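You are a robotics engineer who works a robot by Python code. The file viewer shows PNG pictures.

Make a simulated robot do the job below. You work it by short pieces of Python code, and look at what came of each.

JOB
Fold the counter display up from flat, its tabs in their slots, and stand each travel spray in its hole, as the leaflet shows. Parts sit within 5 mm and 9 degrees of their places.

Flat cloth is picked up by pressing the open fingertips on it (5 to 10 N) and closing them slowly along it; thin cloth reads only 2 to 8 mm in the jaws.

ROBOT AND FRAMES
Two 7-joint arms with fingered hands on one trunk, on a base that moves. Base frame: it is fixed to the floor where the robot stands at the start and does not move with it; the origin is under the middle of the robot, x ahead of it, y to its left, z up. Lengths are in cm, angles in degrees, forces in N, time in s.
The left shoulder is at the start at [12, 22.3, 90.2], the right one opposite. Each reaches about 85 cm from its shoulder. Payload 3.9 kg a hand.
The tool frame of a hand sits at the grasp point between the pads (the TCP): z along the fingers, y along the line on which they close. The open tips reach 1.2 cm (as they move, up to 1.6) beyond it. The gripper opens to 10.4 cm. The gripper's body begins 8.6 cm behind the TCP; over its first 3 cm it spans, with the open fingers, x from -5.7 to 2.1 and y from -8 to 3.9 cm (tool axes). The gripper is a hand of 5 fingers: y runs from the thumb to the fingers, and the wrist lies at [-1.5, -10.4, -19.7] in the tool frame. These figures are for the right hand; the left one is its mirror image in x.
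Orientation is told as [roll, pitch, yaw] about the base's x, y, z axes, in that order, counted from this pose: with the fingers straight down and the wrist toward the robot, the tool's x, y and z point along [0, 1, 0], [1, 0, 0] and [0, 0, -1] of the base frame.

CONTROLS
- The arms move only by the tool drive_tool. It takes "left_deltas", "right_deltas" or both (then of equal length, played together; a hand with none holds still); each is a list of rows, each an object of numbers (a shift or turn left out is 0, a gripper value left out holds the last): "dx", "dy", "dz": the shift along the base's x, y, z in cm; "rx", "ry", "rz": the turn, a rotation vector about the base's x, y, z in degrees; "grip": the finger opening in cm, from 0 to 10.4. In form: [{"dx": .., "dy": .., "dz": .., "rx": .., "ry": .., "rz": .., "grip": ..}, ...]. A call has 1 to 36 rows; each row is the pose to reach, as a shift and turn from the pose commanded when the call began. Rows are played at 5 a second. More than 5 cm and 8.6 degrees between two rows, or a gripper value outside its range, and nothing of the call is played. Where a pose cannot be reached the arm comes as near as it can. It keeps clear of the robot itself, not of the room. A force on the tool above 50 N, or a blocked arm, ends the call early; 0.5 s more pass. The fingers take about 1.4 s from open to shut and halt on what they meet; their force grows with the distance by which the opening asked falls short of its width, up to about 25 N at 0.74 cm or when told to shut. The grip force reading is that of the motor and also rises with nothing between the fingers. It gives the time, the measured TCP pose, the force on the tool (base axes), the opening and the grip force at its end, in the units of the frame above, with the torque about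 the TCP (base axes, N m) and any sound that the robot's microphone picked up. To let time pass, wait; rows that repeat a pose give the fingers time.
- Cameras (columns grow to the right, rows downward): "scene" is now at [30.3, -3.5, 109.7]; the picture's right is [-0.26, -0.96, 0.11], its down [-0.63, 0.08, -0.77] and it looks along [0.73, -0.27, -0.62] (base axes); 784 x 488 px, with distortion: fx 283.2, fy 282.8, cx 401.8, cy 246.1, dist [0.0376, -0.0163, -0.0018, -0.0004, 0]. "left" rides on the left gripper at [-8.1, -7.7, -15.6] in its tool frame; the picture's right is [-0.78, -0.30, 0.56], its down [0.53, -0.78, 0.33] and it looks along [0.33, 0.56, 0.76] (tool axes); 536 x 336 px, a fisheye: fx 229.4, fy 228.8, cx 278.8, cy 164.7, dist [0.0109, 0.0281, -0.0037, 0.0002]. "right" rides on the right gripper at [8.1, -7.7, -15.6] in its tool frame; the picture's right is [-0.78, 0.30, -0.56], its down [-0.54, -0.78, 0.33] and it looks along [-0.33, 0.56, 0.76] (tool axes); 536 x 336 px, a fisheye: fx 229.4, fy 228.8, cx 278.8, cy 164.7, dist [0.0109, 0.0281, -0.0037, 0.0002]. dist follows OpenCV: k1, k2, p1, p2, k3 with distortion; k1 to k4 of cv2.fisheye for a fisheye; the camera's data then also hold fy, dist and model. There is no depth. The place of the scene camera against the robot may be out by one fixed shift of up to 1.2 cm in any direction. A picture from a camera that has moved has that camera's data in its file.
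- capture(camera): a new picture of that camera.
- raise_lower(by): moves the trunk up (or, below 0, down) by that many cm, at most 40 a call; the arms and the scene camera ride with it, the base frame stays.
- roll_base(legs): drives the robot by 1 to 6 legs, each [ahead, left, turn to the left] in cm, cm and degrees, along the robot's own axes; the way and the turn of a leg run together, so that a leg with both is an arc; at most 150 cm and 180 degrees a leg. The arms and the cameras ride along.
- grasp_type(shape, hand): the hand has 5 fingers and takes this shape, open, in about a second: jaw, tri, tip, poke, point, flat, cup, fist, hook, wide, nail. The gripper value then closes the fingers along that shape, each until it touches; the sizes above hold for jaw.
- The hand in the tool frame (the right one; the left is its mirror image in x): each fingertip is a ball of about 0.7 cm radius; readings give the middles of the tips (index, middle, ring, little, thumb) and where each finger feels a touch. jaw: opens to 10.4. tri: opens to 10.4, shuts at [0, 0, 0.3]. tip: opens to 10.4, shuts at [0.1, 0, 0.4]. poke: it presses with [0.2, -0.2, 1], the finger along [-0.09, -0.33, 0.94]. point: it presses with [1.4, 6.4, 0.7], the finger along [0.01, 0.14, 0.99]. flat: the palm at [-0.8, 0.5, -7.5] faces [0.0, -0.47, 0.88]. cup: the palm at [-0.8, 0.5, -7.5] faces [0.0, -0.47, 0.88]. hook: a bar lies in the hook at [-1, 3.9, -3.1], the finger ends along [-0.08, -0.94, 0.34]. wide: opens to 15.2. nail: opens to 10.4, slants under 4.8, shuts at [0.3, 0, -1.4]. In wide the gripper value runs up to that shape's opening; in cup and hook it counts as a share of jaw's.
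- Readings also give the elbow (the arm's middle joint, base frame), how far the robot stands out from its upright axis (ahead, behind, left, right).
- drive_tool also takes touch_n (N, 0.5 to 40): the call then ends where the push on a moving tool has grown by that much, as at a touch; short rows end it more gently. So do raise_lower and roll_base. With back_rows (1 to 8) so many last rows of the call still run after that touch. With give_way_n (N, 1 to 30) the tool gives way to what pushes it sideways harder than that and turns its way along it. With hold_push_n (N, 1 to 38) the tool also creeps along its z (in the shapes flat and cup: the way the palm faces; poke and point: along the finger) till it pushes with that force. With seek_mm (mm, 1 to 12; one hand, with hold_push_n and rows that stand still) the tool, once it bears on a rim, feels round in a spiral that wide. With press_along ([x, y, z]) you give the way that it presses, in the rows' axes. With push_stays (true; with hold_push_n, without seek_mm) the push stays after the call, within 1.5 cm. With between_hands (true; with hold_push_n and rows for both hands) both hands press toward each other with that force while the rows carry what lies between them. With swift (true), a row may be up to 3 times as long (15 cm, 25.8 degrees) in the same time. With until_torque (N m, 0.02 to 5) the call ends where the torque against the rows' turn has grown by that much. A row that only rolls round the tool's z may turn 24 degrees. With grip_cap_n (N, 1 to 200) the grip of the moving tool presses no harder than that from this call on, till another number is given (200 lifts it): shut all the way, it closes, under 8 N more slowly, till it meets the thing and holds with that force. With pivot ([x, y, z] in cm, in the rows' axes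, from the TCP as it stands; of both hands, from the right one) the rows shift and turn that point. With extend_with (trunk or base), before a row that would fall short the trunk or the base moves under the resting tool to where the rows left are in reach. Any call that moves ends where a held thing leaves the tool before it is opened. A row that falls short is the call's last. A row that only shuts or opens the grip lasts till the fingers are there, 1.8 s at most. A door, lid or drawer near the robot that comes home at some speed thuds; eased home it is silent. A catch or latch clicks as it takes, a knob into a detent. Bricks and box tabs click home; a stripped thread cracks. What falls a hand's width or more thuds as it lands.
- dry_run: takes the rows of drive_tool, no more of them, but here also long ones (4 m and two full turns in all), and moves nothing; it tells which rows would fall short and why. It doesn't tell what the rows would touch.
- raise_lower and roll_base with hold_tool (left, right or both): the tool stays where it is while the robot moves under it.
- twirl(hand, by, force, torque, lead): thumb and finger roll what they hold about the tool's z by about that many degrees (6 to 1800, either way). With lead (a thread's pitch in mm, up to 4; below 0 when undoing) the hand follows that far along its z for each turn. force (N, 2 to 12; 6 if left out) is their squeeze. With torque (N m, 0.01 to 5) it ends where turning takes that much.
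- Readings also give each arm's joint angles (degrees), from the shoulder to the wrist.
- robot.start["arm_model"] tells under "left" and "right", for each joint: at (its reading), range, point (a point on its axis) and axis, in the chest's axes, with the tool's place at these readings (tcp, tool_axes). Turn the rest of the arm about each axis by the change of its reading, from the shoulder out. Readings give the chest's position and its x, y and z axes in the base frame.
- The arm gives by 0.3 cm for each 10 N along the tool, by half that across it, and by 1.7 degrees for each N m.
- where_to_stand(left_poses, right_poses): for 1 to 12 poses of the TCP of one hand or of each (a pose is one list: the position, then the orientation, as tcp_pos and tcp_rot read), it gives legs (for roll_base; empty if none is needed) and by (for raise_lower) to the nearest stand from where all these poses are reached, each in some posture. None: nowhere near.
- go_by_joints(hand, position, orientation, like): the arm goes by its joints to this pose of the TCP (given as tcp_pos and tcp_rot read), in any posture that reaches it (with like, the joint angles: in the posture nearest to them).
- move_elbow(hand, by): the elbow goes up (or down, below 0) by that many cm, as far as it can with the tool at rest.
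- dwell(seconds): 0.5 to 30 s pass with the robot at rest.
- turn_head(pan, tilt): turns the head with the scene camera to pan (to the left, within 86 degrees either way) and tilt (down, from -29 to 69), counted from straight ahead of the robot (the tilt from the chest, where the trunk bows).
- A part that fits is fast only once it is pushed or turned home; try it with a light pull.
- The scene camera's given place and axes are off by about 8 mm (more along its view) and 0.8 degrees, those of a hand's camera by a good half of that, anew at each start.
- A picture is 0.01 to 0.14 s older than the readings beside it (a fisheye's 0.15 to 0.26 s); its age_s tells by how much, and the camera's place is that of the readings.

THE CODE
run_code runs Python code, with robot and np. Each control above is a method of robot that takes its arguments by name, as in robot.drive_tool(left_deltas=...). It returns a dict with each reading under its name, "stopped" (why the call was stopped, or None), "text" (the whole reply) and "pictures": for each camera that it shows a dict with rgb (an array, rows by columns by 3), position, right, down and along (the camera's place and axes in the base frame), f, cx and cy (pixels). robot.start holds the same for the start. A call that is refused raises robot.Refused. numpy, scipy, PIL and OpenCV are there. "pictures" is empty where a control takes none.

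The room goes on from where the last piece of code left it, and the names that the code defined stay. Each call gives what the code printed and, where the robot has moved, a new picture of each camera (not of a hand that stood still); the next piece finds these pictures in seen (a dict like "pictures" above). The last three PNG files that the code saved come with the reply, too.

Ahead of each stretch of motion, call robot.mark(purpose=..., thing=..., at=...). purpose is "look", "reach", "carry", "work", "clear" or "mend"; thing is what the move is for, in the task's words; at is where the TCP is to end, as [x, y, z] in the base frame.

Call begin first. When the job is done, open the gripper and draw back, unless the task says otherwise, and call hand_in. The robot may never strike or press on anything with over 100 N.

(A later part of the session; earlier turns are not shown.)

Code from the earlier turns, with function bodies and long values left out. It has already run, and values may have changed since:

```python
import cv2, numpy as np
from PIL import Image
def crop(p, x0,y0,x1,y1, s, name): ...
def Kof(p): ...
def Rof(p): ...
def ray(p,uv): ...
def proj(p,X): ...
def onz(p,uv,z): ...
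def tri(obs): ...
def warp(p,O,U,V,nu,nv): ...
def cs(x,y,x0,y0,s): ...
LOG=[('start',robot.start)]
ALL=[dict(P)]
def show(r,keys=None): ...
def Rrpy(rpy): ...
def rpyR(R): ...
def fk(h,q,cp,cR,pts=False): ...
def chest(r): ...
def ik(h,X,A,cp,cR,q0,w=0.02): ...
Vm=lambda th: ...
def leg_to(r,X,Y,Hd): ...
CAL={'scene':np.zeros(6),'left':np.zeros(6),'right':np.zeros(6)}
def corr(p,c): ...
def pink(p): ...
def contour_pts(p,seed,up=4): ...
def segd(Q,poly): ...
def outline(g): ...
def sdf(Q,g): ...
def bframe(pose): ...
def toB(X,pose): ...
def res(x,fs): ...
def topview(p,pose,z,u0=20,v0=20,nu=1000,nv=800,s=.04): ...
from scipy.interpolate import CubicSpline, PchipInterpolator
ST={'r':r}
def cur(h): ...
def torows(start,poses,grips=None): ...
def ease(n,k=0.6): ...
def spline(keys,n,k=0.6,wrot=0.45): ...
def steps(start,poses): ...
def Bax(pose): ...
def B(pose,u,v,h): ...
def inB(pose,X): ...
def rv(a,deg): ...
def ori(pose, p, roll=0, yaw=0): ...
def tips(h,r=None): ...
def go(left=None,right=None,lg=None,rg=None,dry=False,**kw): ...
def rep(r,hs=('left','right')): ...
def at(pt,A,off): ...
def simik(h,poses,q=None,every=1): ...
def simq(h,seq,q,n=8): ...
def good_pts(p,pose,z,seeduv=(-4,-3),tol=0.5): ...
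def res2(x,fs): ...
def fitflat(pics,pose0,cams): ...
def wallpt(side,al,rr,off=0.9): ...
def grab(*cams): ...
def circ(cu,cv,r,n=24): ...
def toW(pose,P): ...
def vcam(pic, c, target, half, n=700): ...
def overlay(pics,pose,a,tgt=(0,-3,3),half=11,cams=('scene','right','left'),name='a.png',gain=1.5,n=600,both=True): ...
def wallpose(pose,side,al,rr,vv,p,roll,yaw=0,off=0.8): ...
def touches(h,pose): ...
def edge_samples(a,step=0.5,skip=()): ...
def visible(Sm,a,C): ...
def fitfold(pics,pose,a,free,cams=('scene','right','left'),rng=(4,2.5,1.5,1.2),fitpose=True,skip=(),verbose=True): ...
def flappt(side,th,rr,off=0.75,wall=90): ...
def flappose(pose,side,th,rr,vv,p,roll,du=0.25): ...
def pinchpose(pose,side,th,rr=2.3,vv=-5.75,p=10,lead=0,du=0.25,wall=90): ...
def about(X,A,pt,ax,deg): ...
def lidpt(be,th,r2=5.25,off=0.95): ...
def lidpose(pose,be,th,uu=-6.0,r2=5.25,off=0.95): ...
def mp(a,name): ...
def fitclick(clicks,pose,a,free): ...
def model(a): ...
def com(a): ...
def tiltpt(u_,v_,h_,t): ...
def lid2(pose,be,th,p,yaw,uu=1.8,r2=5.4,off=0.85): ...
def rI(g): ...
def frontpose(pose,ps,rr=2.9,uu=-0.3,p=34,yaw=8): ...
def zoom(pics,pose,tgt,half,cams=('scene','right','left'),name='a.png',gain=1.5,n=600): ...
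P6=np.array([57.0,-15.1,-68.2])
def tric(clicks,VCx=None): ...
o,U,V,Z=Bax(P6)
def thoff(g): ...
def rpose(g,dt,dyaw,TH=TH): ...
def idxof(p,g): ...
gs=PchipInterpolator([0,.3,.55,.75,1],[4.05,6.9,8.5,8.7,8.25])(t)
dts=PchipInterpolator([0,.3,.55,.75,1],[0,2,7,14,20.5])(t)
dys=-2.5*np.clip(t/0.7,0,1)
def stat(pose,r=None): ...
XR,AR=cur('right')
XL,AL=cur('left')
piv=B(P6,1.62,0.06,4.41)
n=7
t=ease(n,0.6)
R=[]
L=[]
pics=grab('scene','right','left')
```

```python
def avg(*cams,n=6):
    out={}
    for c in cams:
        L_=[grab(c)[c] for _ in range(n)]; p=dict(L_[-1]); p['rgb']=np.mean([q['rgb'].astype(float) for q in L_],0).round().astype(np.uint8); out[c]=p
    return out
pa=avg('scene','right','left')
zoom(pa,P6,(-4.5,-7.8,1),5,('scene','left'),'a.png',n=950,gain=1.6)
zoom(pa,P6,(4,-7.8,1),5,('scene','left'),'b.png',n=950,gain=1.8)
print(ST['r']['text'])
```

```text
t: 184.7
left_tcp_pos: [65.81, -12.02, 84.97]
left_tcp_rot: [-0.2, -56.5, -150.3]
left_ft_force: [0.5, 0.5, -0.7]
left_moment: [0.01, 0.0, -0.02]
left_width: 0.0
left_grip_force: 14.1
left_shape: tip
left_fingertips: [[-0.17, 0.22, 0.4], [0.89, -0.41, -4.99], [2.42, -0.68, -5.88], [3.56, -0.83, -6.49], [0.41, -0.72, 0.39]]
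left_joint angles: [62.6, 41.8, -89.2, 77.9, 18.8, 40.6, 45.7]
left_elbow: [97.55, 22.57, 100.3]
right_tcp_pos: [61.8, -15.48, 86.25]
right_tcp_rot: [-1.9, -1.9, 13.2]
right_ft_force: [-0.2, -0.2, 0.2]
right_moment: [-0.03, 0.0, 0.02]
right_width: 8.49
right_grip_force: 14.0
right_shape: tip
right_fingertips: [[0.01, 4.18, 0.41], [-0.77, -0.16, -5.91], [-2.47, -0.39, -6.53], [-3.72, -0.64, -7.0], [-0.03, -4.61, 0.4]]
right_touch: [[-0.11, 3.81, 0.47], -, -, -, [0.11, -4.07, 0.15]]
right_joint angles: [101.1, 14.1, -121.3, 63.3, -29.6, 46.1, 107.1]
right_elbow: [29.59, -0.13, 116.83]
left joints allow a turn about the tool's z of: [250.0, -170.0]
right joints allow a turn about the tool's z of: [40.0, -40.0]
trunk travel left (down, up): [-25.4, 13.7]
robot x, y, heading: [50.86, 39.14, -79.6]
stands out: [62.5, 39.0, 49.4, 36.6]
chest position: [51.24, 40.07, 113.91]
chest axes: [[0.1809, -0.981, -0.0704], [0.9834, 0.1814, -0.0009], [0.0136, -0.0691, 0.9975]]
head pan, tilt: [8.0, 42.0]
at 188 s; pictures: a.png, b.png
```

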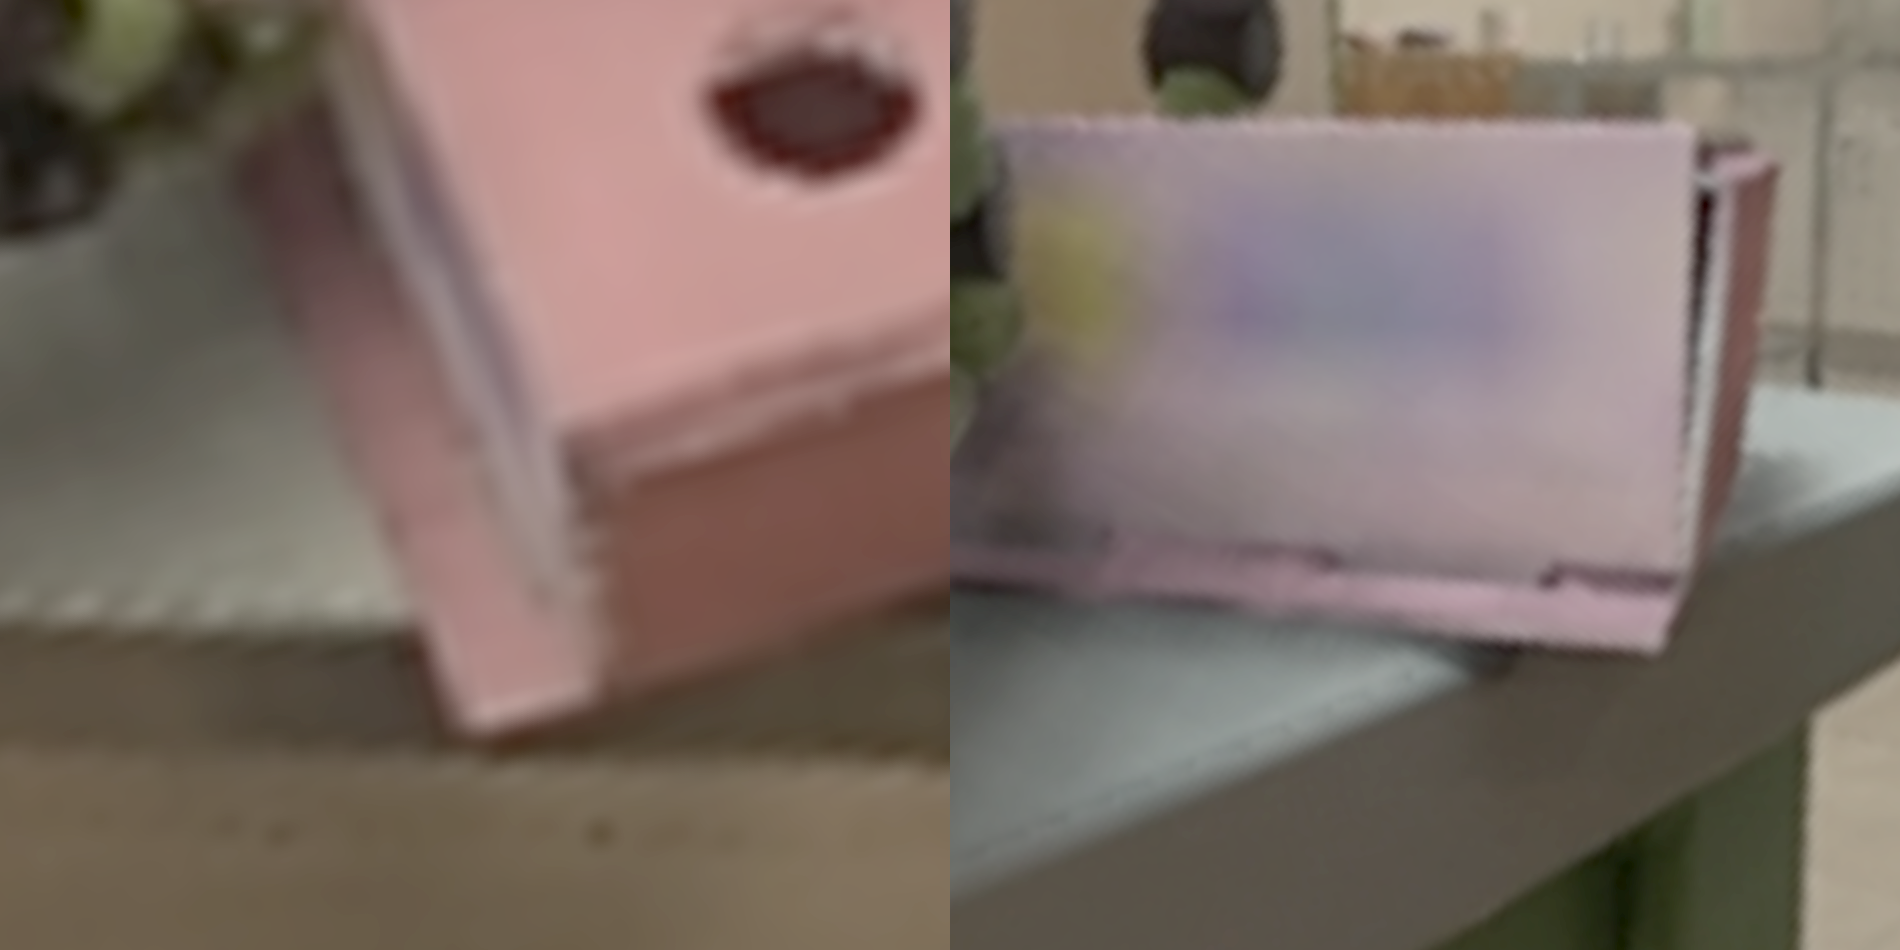

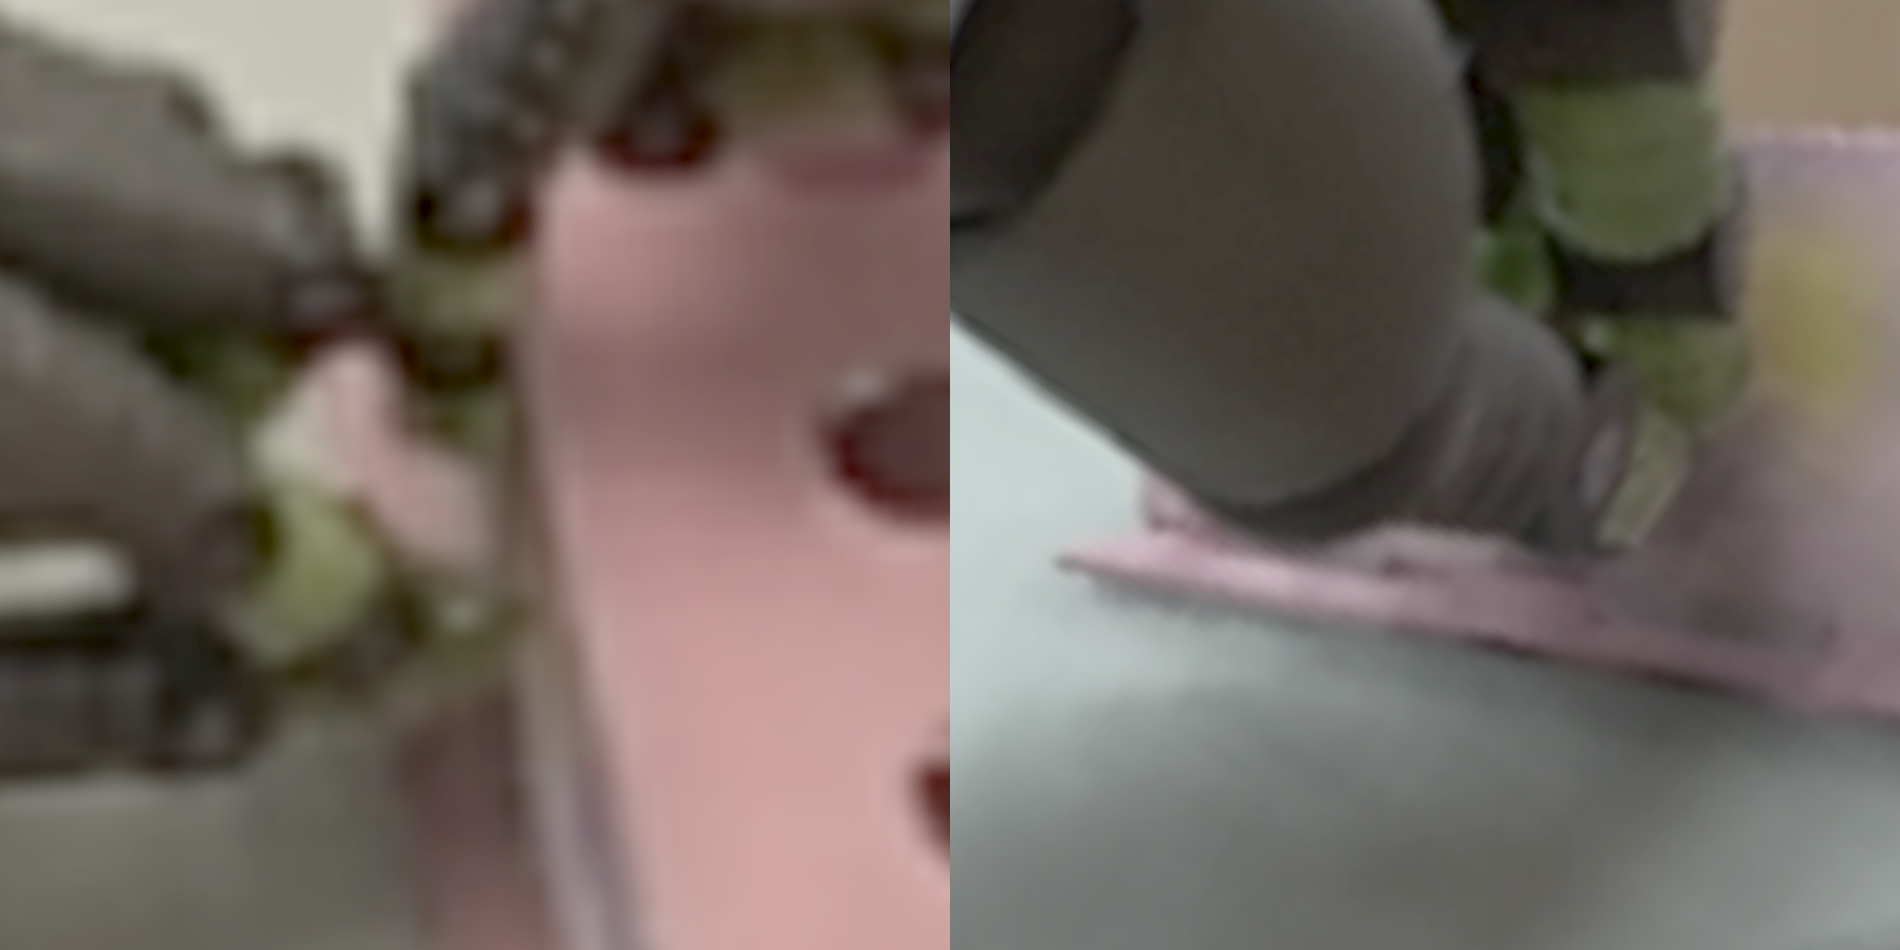

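```python
XR,AR=cur('right'); piv=B(P6,1.42,-0.31,3.77)
n=8; t=ease(n,0.4)
R=[]
for s_ in t:
    p=about(XR,AR,piv,U,-4.8*s_); R.append((p[0]-0.2*s_*Z,p[1]))
robot.mark(purpose='work',thing='counter display: press the tabs into their slots',at=[float(x) for x in R[-1][0]])
r=go(right=R,touch_n=9)
stat(P6); print([l for l in r['text'].split('\n') if not l.startswith(('left','right','chest','trunk','head','robot','stands'))])
pics=grab('scene','right','left'); zoom(pics,P6,(-1,-5,2.5),9.5,name='a.png',n=660); zoom(pics,P6,(-3.5,-8,1.7),6,('left',),'b.png',n=900,gain=1.8)
```

```text
t 190.4 stopped None []
left idx [ 0.28 -8.9   2.71] th [ 0.74 -9.62  2.02] F [-0.8 -0.5  0.5] w 0.0 gf 13.8 touch [None, [1.75, -9.56, 7.06], None, None, None]
right idx [ 2.67 -8.51  3.21] th [1.53 0.28 3.59] F [-0.7  0.1  5.7] w 8.44 gf 14.0 touch [[2.76, -8.1, 3.24], None, None, None, [1.5, -0.34, 3.93]]
['t: 190.4']
at 191 s; pictures: scene, right, a.png, b.png
```

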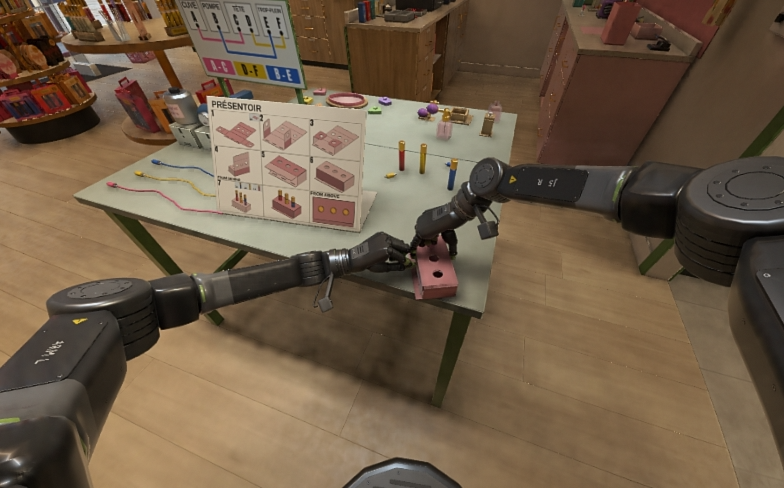

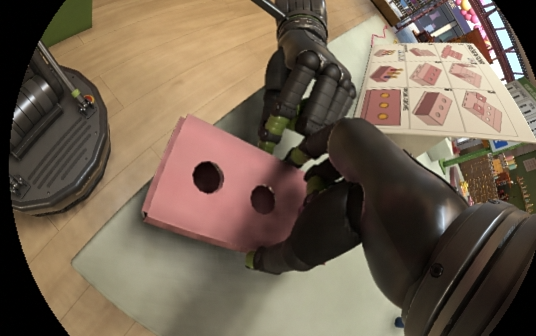

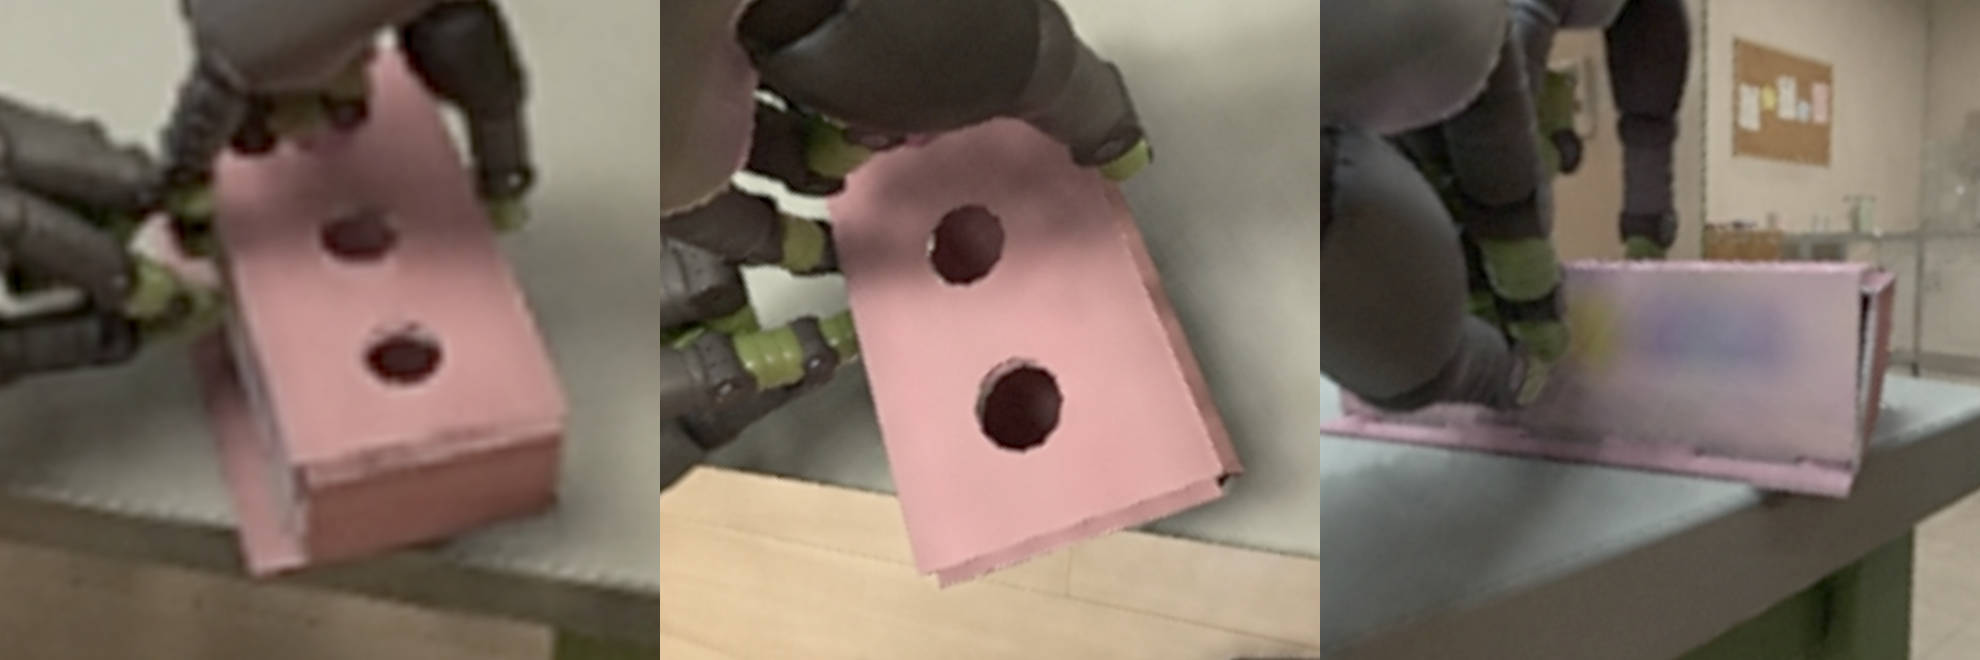

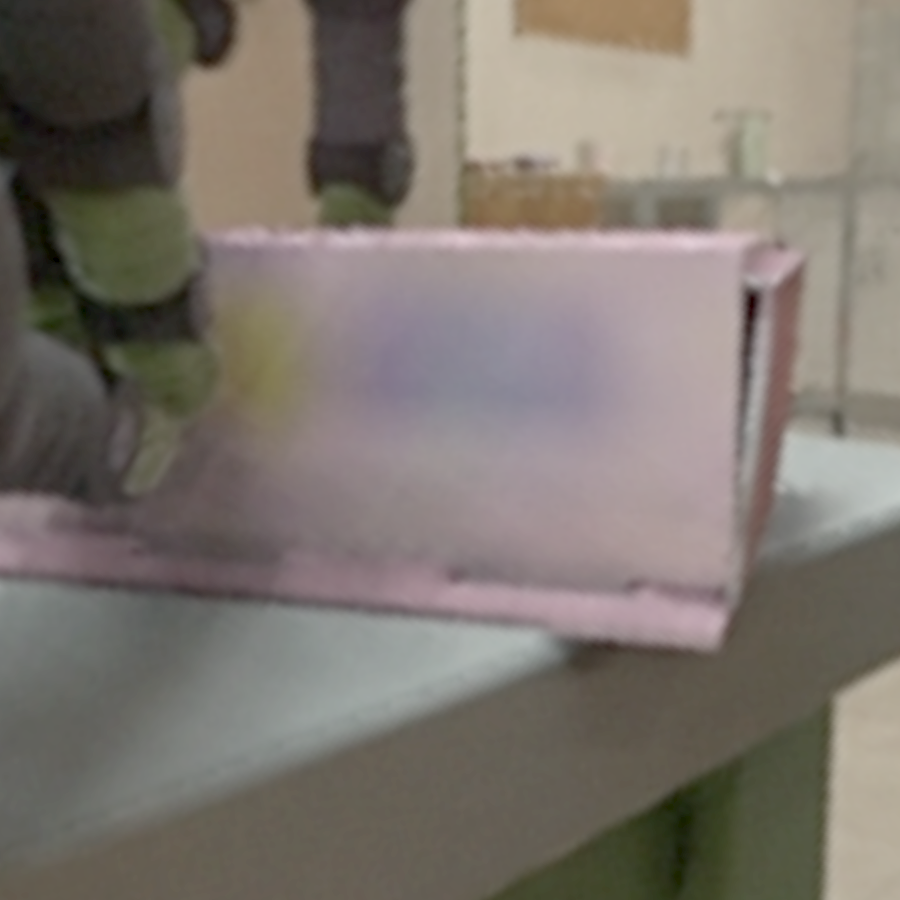

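```python
print(list(r.keys())); print(r['text'])
for k,q in LOG[-4:]: print([l for l in q['text'].split('\n') if not l.startswith(('left','right','chest','trunk','head','robot','stands'))])
pa=avg('scene','left',n=8)
zoom(pa,P6,(-4.5,-7.8,1),5,('scene','left'),'a.png',n=950,gain=1.6)
```

```text
['stopped', 'text', 't', 'left_tcp_pos', 'left_tcp_rot', 'left_ft_force', 'left_moment', 'left_width', 'left_grip_force', 'left_shape', 'left_fingertips', 'left_touch', 'left_joint angles', 'left_elbow', 'right_tcp_pos', 'right_tcp_rot', 'right_ft_force', 'right_moment', 'right_width', 'right_grip_force', 'right_shape', 'right_fingertips', 'right_touch', 'right_joint angles', 'right_elbow', "right joints allow a turn about the tool's z of", 'trunk travel left (down, up)', 'robot x, y, heading', 'stands out', 'chest position', 'chest axes', 'head pan, tilt', 'pictures']
t: 190.4
left_tcp_pos: [65.85, -11.98, 84.94]
left_tcp_rot: [-0.2, -56.6, -150.0]
left_ft_force: [0.2, 0.9, 0.5]
left_moment: [-0.04, 0.05, 0.02]
left_width: 0.0
left_grip_force: 13.8
left_shape: tip
left_fingertips: [[-0.17, 0.22, 0.4], [0.88, -0.36, -4.73], [2.47, -0.69, -5.59], [3.7, -0.81, -6.21], [0.38, -0.71, 0.24]]
left_touch: [-, [1.36, 3.61, -2.37], -, -, -]
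left_joint angles: [62.2, 41.5, -89.2, 77.2, 18.9, 41.1, 45.5]
left_elbow: [97.59, 22.4, 100.62]
right_tcp_pos: [61.79, -15.49, 86.02]
right_tcp_rot: [-2.6, 2.0, 13.0]
right_ft_force: [-0.3, 0.6, 5.7]
right_moment: [0.12, -0.41, 0.03]
right_width: 8.44
right_grip_force: 14.0
right_shape: tip
right_fingertips: [[0.14, 4.26, 0.46], [-0.77, -0.16, -5.91], [-2.47, -0.39, -6.53], [-3.72, -0.64, -7.0], [-0.08, -4.61, 0.4]]
right_touch: [[-0.01, 3.87, 0.45], -, -, -, [0.03, -4.02, 0.04]]
right_joint angles: [100.7, 12.8, -120.2, 62.9, -36.1, 46.8, 112.0]
right_elbow: [30.17, -0.13, 116.9]
right joints allow a turn about the tool's z of: [40.0, -40.0]
trunk travel left (down, up): [-25.4, 13.7]
robot x, y, heading: [50.86, 39.14, -79.6]
stands out: [62.3, 39.0, 49.3, 35.8]
chest position: [51.08, 40.23, 114.24]
chest axes: [[0.181, -0.9812, -0.0678], [0.9834, 0.1814, -0.001], [0.0133, -0.0665, 0.9977]]
head pan, tilt: [8.0, 42.0]
['t: 179.4', "stopped in row 5 (left hand): the force on the tool changed by as much as was asked; the commanded pose now lies on the row's line, as far along as the tool got"]
['t: 182.7']
['t: 184.7']
['t: 190.4']
at 194 s; pictures: a.png
```

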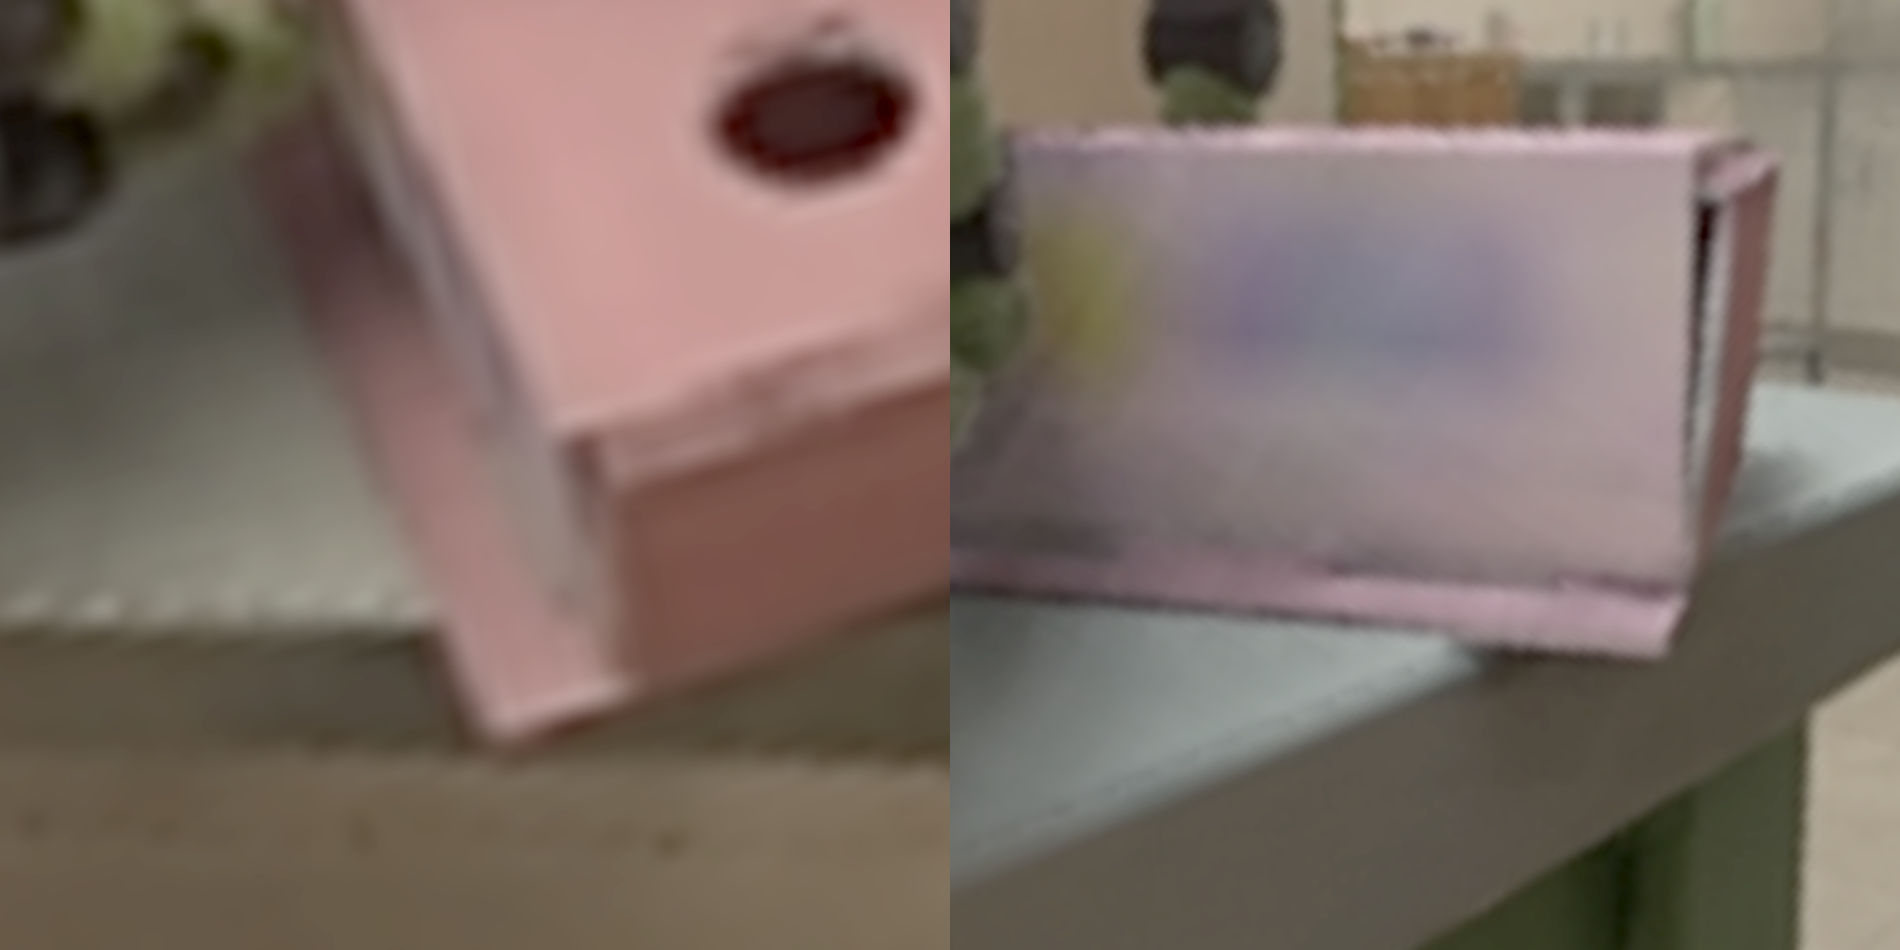

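```python
XR,AR=cur('right'); XL,AL=cur('left'); piv=B(P6,1.5,-0.34,3.93)
n=6; t=ease(n,0.4)
R=[];L=[]
for s_ in t:
    p=about(XR,AR,piv,U,-1.5*s_); R.append((p[0]-0.55*s_*Z,p[1]))
    L.append((XL-1.5*s_*V+0.5*s_*Z,AL))
robot.mark(purpose='work',thing='counter display: press the tabs home',at=[float(x) for x in R[-1][0]])
r=go(right=R,left=L,touch_n=11)
def extra(r): print([l for l in r['text'].split('\n') if not l.startswith(('left','right','chest','trunk','head','robot','stands'))])
stat(P6); extra(r); print(r['right_moment'])
pics=grab('scene','right','left'); zoom(pics,P6,(-1,-5,2.5),9.5,name='a.png',n=660); zoom(pics,P6,(-3.5,-8,1.7),6,('left',),'b.png',n=900,gain=1.8)
```

```text
t 195.8 stopped None []
left idx [  0.2  -10.47   3.33] th [  0.67 -11.11   2.5 ] F [-0.   0.1  0.4] w 0.0 gf 14.7 touch []
right idx [ 2.55 -8.41  2.37] th [1.56 0.29 3.24] F [-0.9 -0.4  5.1] w 8.04 gf 13.1 touch [[2.74, -8.0, 2.41], None, None, None, [1.42, -0.34, 3.62]]
['t: 195.8']
[0.02, -0.02, 0.08]
at 196 s; pictures: scene, right, left, a.png, b.png
```

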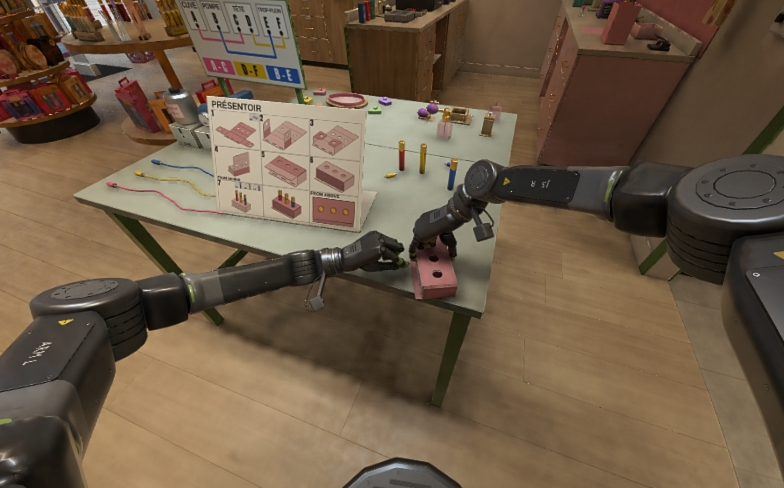

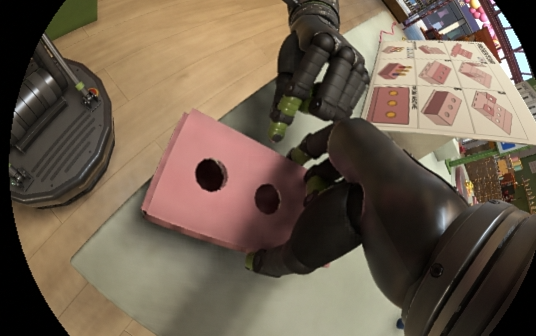

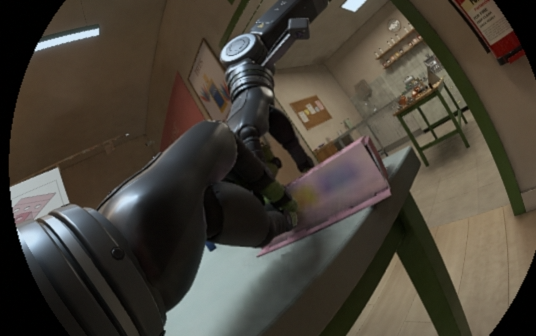

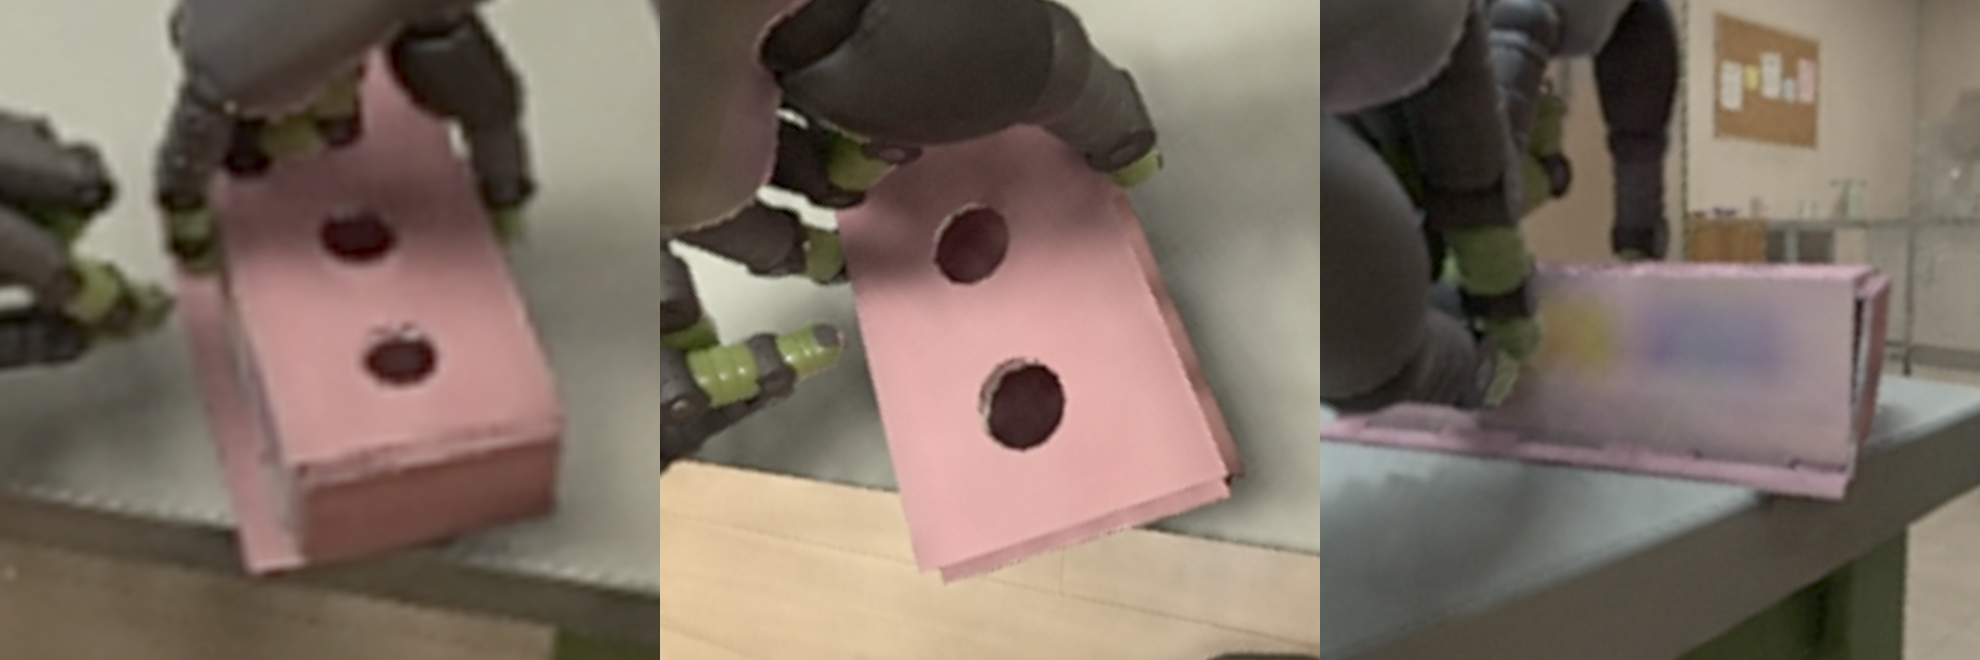

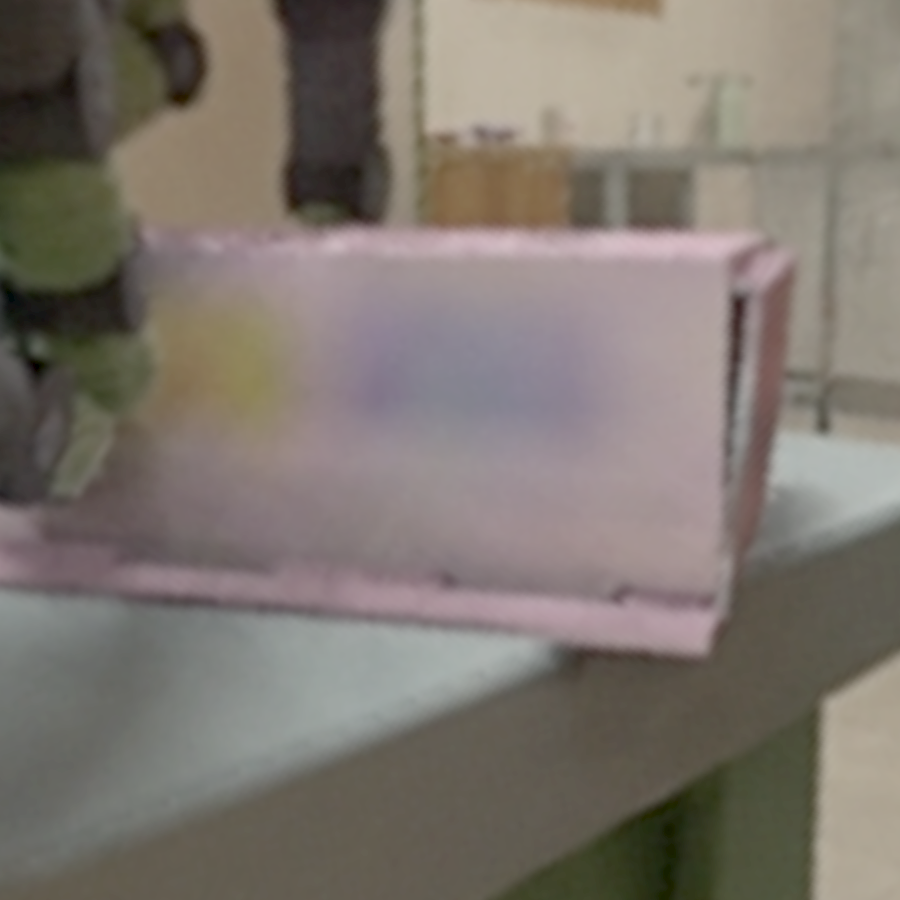

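```python
XR,AR=cur('right')
n=6; t=ease(n,0.3)
robot.mark(purpose='clear',thing='counter display',at=[float(x) for x in XR])
r=go(right=[(XR+0.05*s_*Z,AR) for s_ in t],rg=[float(8.0+2.0*s_) for s_ in t])
stat(P6); extra(r)
pa=avg('scene','right','left',n=5); zoom(pa,P6,(-1,-5,2.5),9.5,name='a.png',n=660); zoom(pa,P6,(-3.5,-8,1.7),6,('left',),'b.png',n=900,gain=1.8)
```

```text
t 204.3 stopped None ['heard: click, click, click']
left idx [  0.09 -10.69   3.03] th [  1.15 -10.91   3.21] F [0.2 0.2 0.1] w 0.0 gf 13.7 touch []
right idx [ 2.82 -9.78  2.21] th [1.06 1.46 3.1 ] F [-1.2 -0.6  0. ] w 9.34 gf 0.1 touch []
['t: 204.3', 'heard: click, click, click']
at 206 s; pictures: scene, right, a.png, b.png
```

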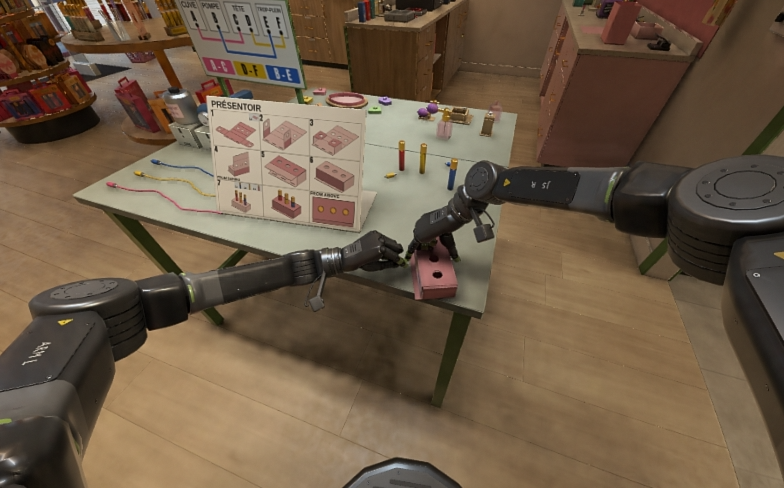

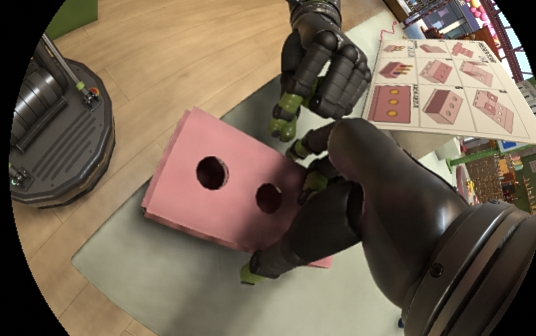

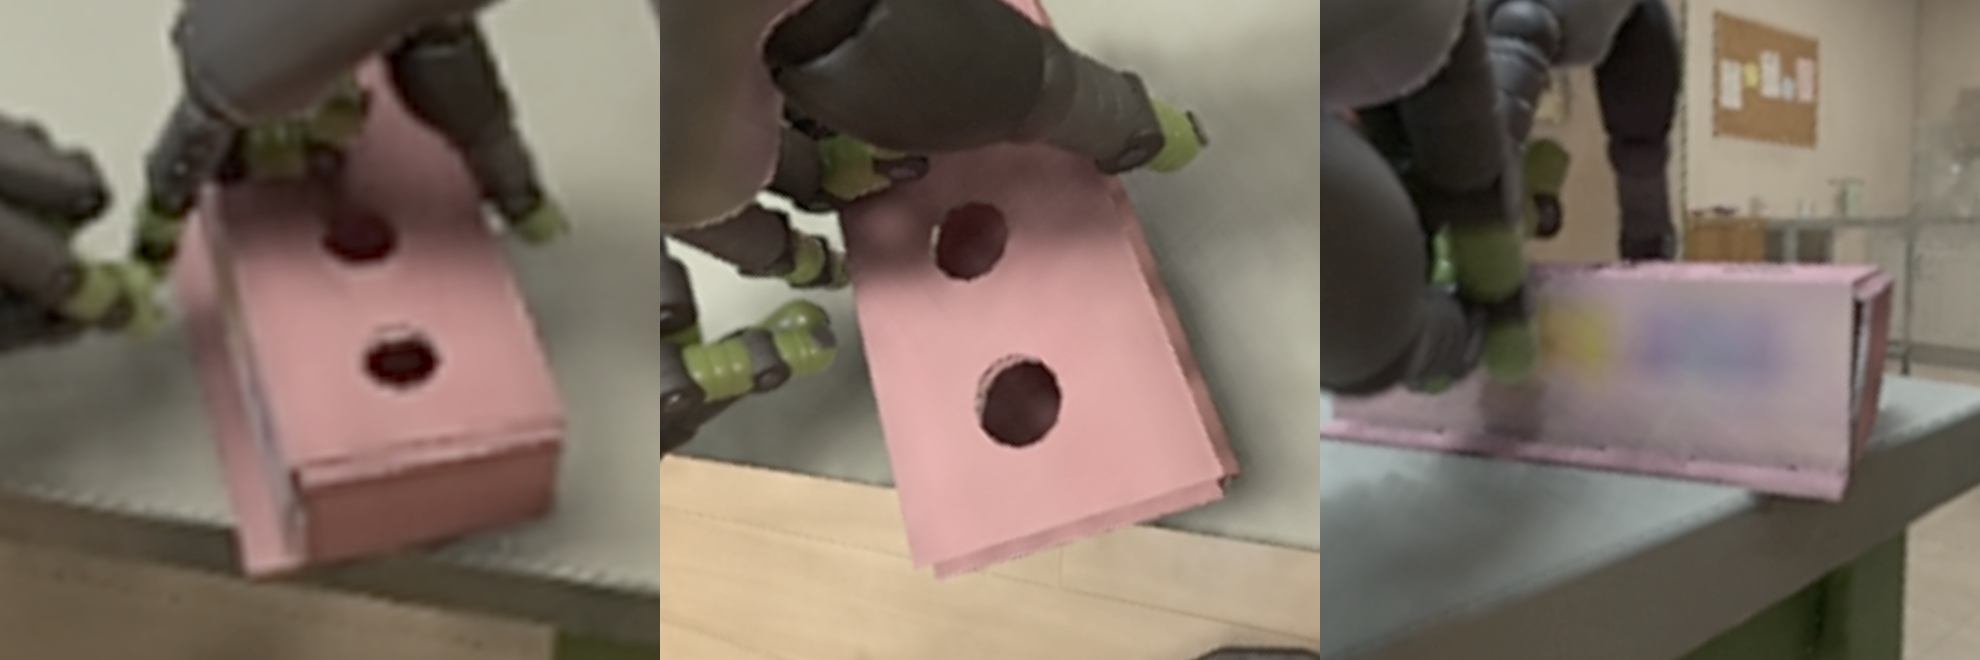

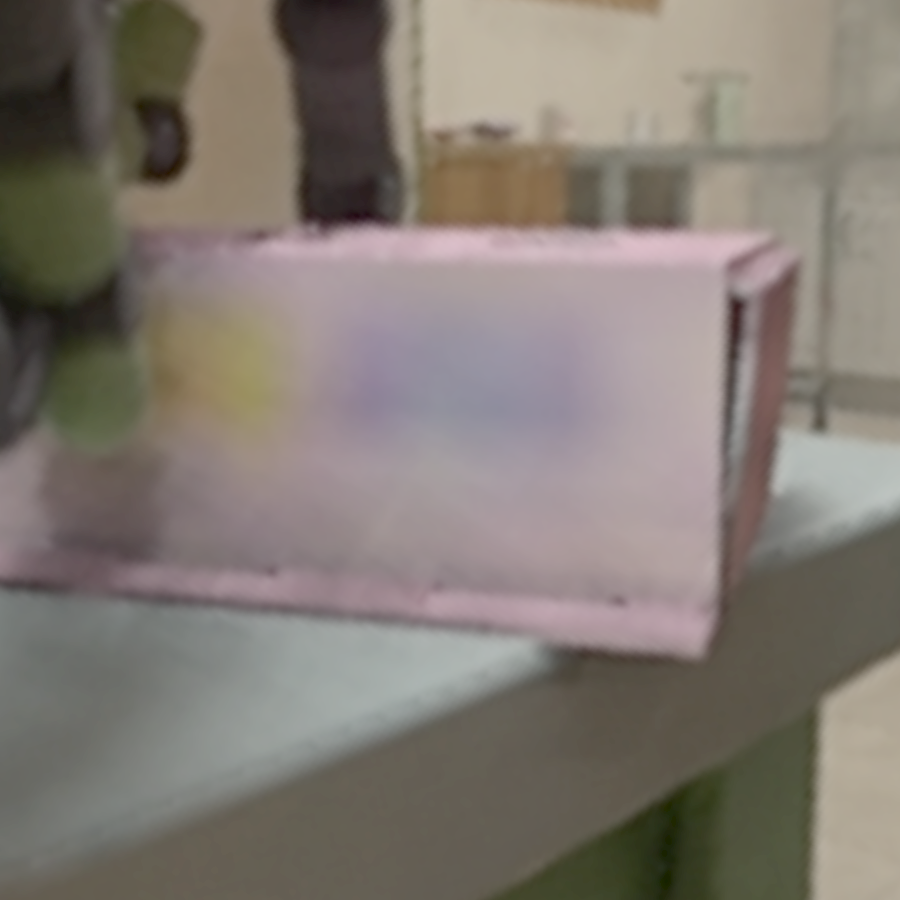

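```python
ALL.append(pa) if isinstance(ALL,list) else None
print(type(ALL),len(ALL))
SP={'blue':np.array([63.5,-48,82.05]),'yellow':np.array([74.7,-54,82.05]),'red':np.array([81.7,-53.5,82.05])}
tg=np.array([73,-52,87.5])
it=ALL.items() if isinstance(ALL,dict) else enumerate(ALL)
for i,S in it:
    for c,p in S.items():
        if not isinstance(p,dict) or 'rgb' not in p: continue
        q=corr(p,CAL[c]); uv=proj(q,tg)[0]; H,W=p['rgb'].shape[:2]
        if (tg-q['position'])@q['along']>0 and 0<uv[0]<W and 0<uv[1]<H: print(i,c,np.round(q['position'],1),uv.round(0),round(np.linalg.norm(tg-q['position']),1))
print(CAL)
```

```text
<class 'list'> 8
0 scene [ 29.1  -3.3 110.8] [555. 181.] 69.6
0 right [ 25.  -31.2 122.9] [319. 112.] 63.1
0 left [ 42.5 -15.1 125.7] [470.  23.] 61.2
1 scene [ 12.3  -3.3 138.6] [493. 321.] 93.0
1 right [ 24.9 -31.3 122.7] [320. 111.] 63.1
1 left [ 42.4 -15.1 125.5] [470.  23.] 61.2
2 scene [ 53.9  28.3 134.4] [424. 161.] 94.9
2 left [ 44.   -5.3 125.6] [248. 106.] 66.9
3 scene [ 54.   28.2 134.3] [424. 161.] 94.7
3 right [38.9  8.2 93.6] [151. 106.] 69.5
3 left [ 44.   -5.4 125.6] [248. 106.] 66.8
5 scene [ 54.1  28.3 134.5] [424. 162.] 94.9
5 right [42.6 15.6 75.7] [204.  88.] 75.1
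5 left [ 56.4 -23.7  98.4] [215.  52.] 34.6
6 scene [ 54.1  28.4 134.5] [424. 162.] 95.0
6 right [42.6 15.6 75.7] [204.  88.] 75.1
6 left [ 49.7 -15.9  98.5] [195.  48.] 44.4
7 scene [ 54.4  28.3 134.8] [425. 163.] 95.1
7 right [ 53.7  -9.2 100.5] [445. 283.] 48.7
7 left [78.1  3.7 87.8] [166. 249.] 55.9
{'scene': array([ 0.23, -0.05, -1.62, -0.27,  0.52, -0.3 ]), 'left': array([-0.19, -0.07,  0.28, -0.41, -0.51, -0.6 ]), 'right': array([ 0.49,  0.31,  0.67,  0.07, -0.26, -0.01])}
at 206 s; pictures: none, as the robot has not moved
```

```python
views=[(0,'scene'),(0,'right'),(2,'left'),(7,'scene'),(5,'left'),(6,'left')]
VS={}; out=[]
for i,c in views:
    im,pj,un,p=vcam(ALL[i][c],c,tg,16,640); VS[(i,c)]=(un,p); out.append((255*np.clip(im/255.,0,1)**(1/1.4)).astype(np.uint8))
Image.fromarray(np.vstack([np.hstack(out[:3]),np.hstack(out[3:])])).save('a.png')
```

```text
at 206 s; pictures: a.png
```

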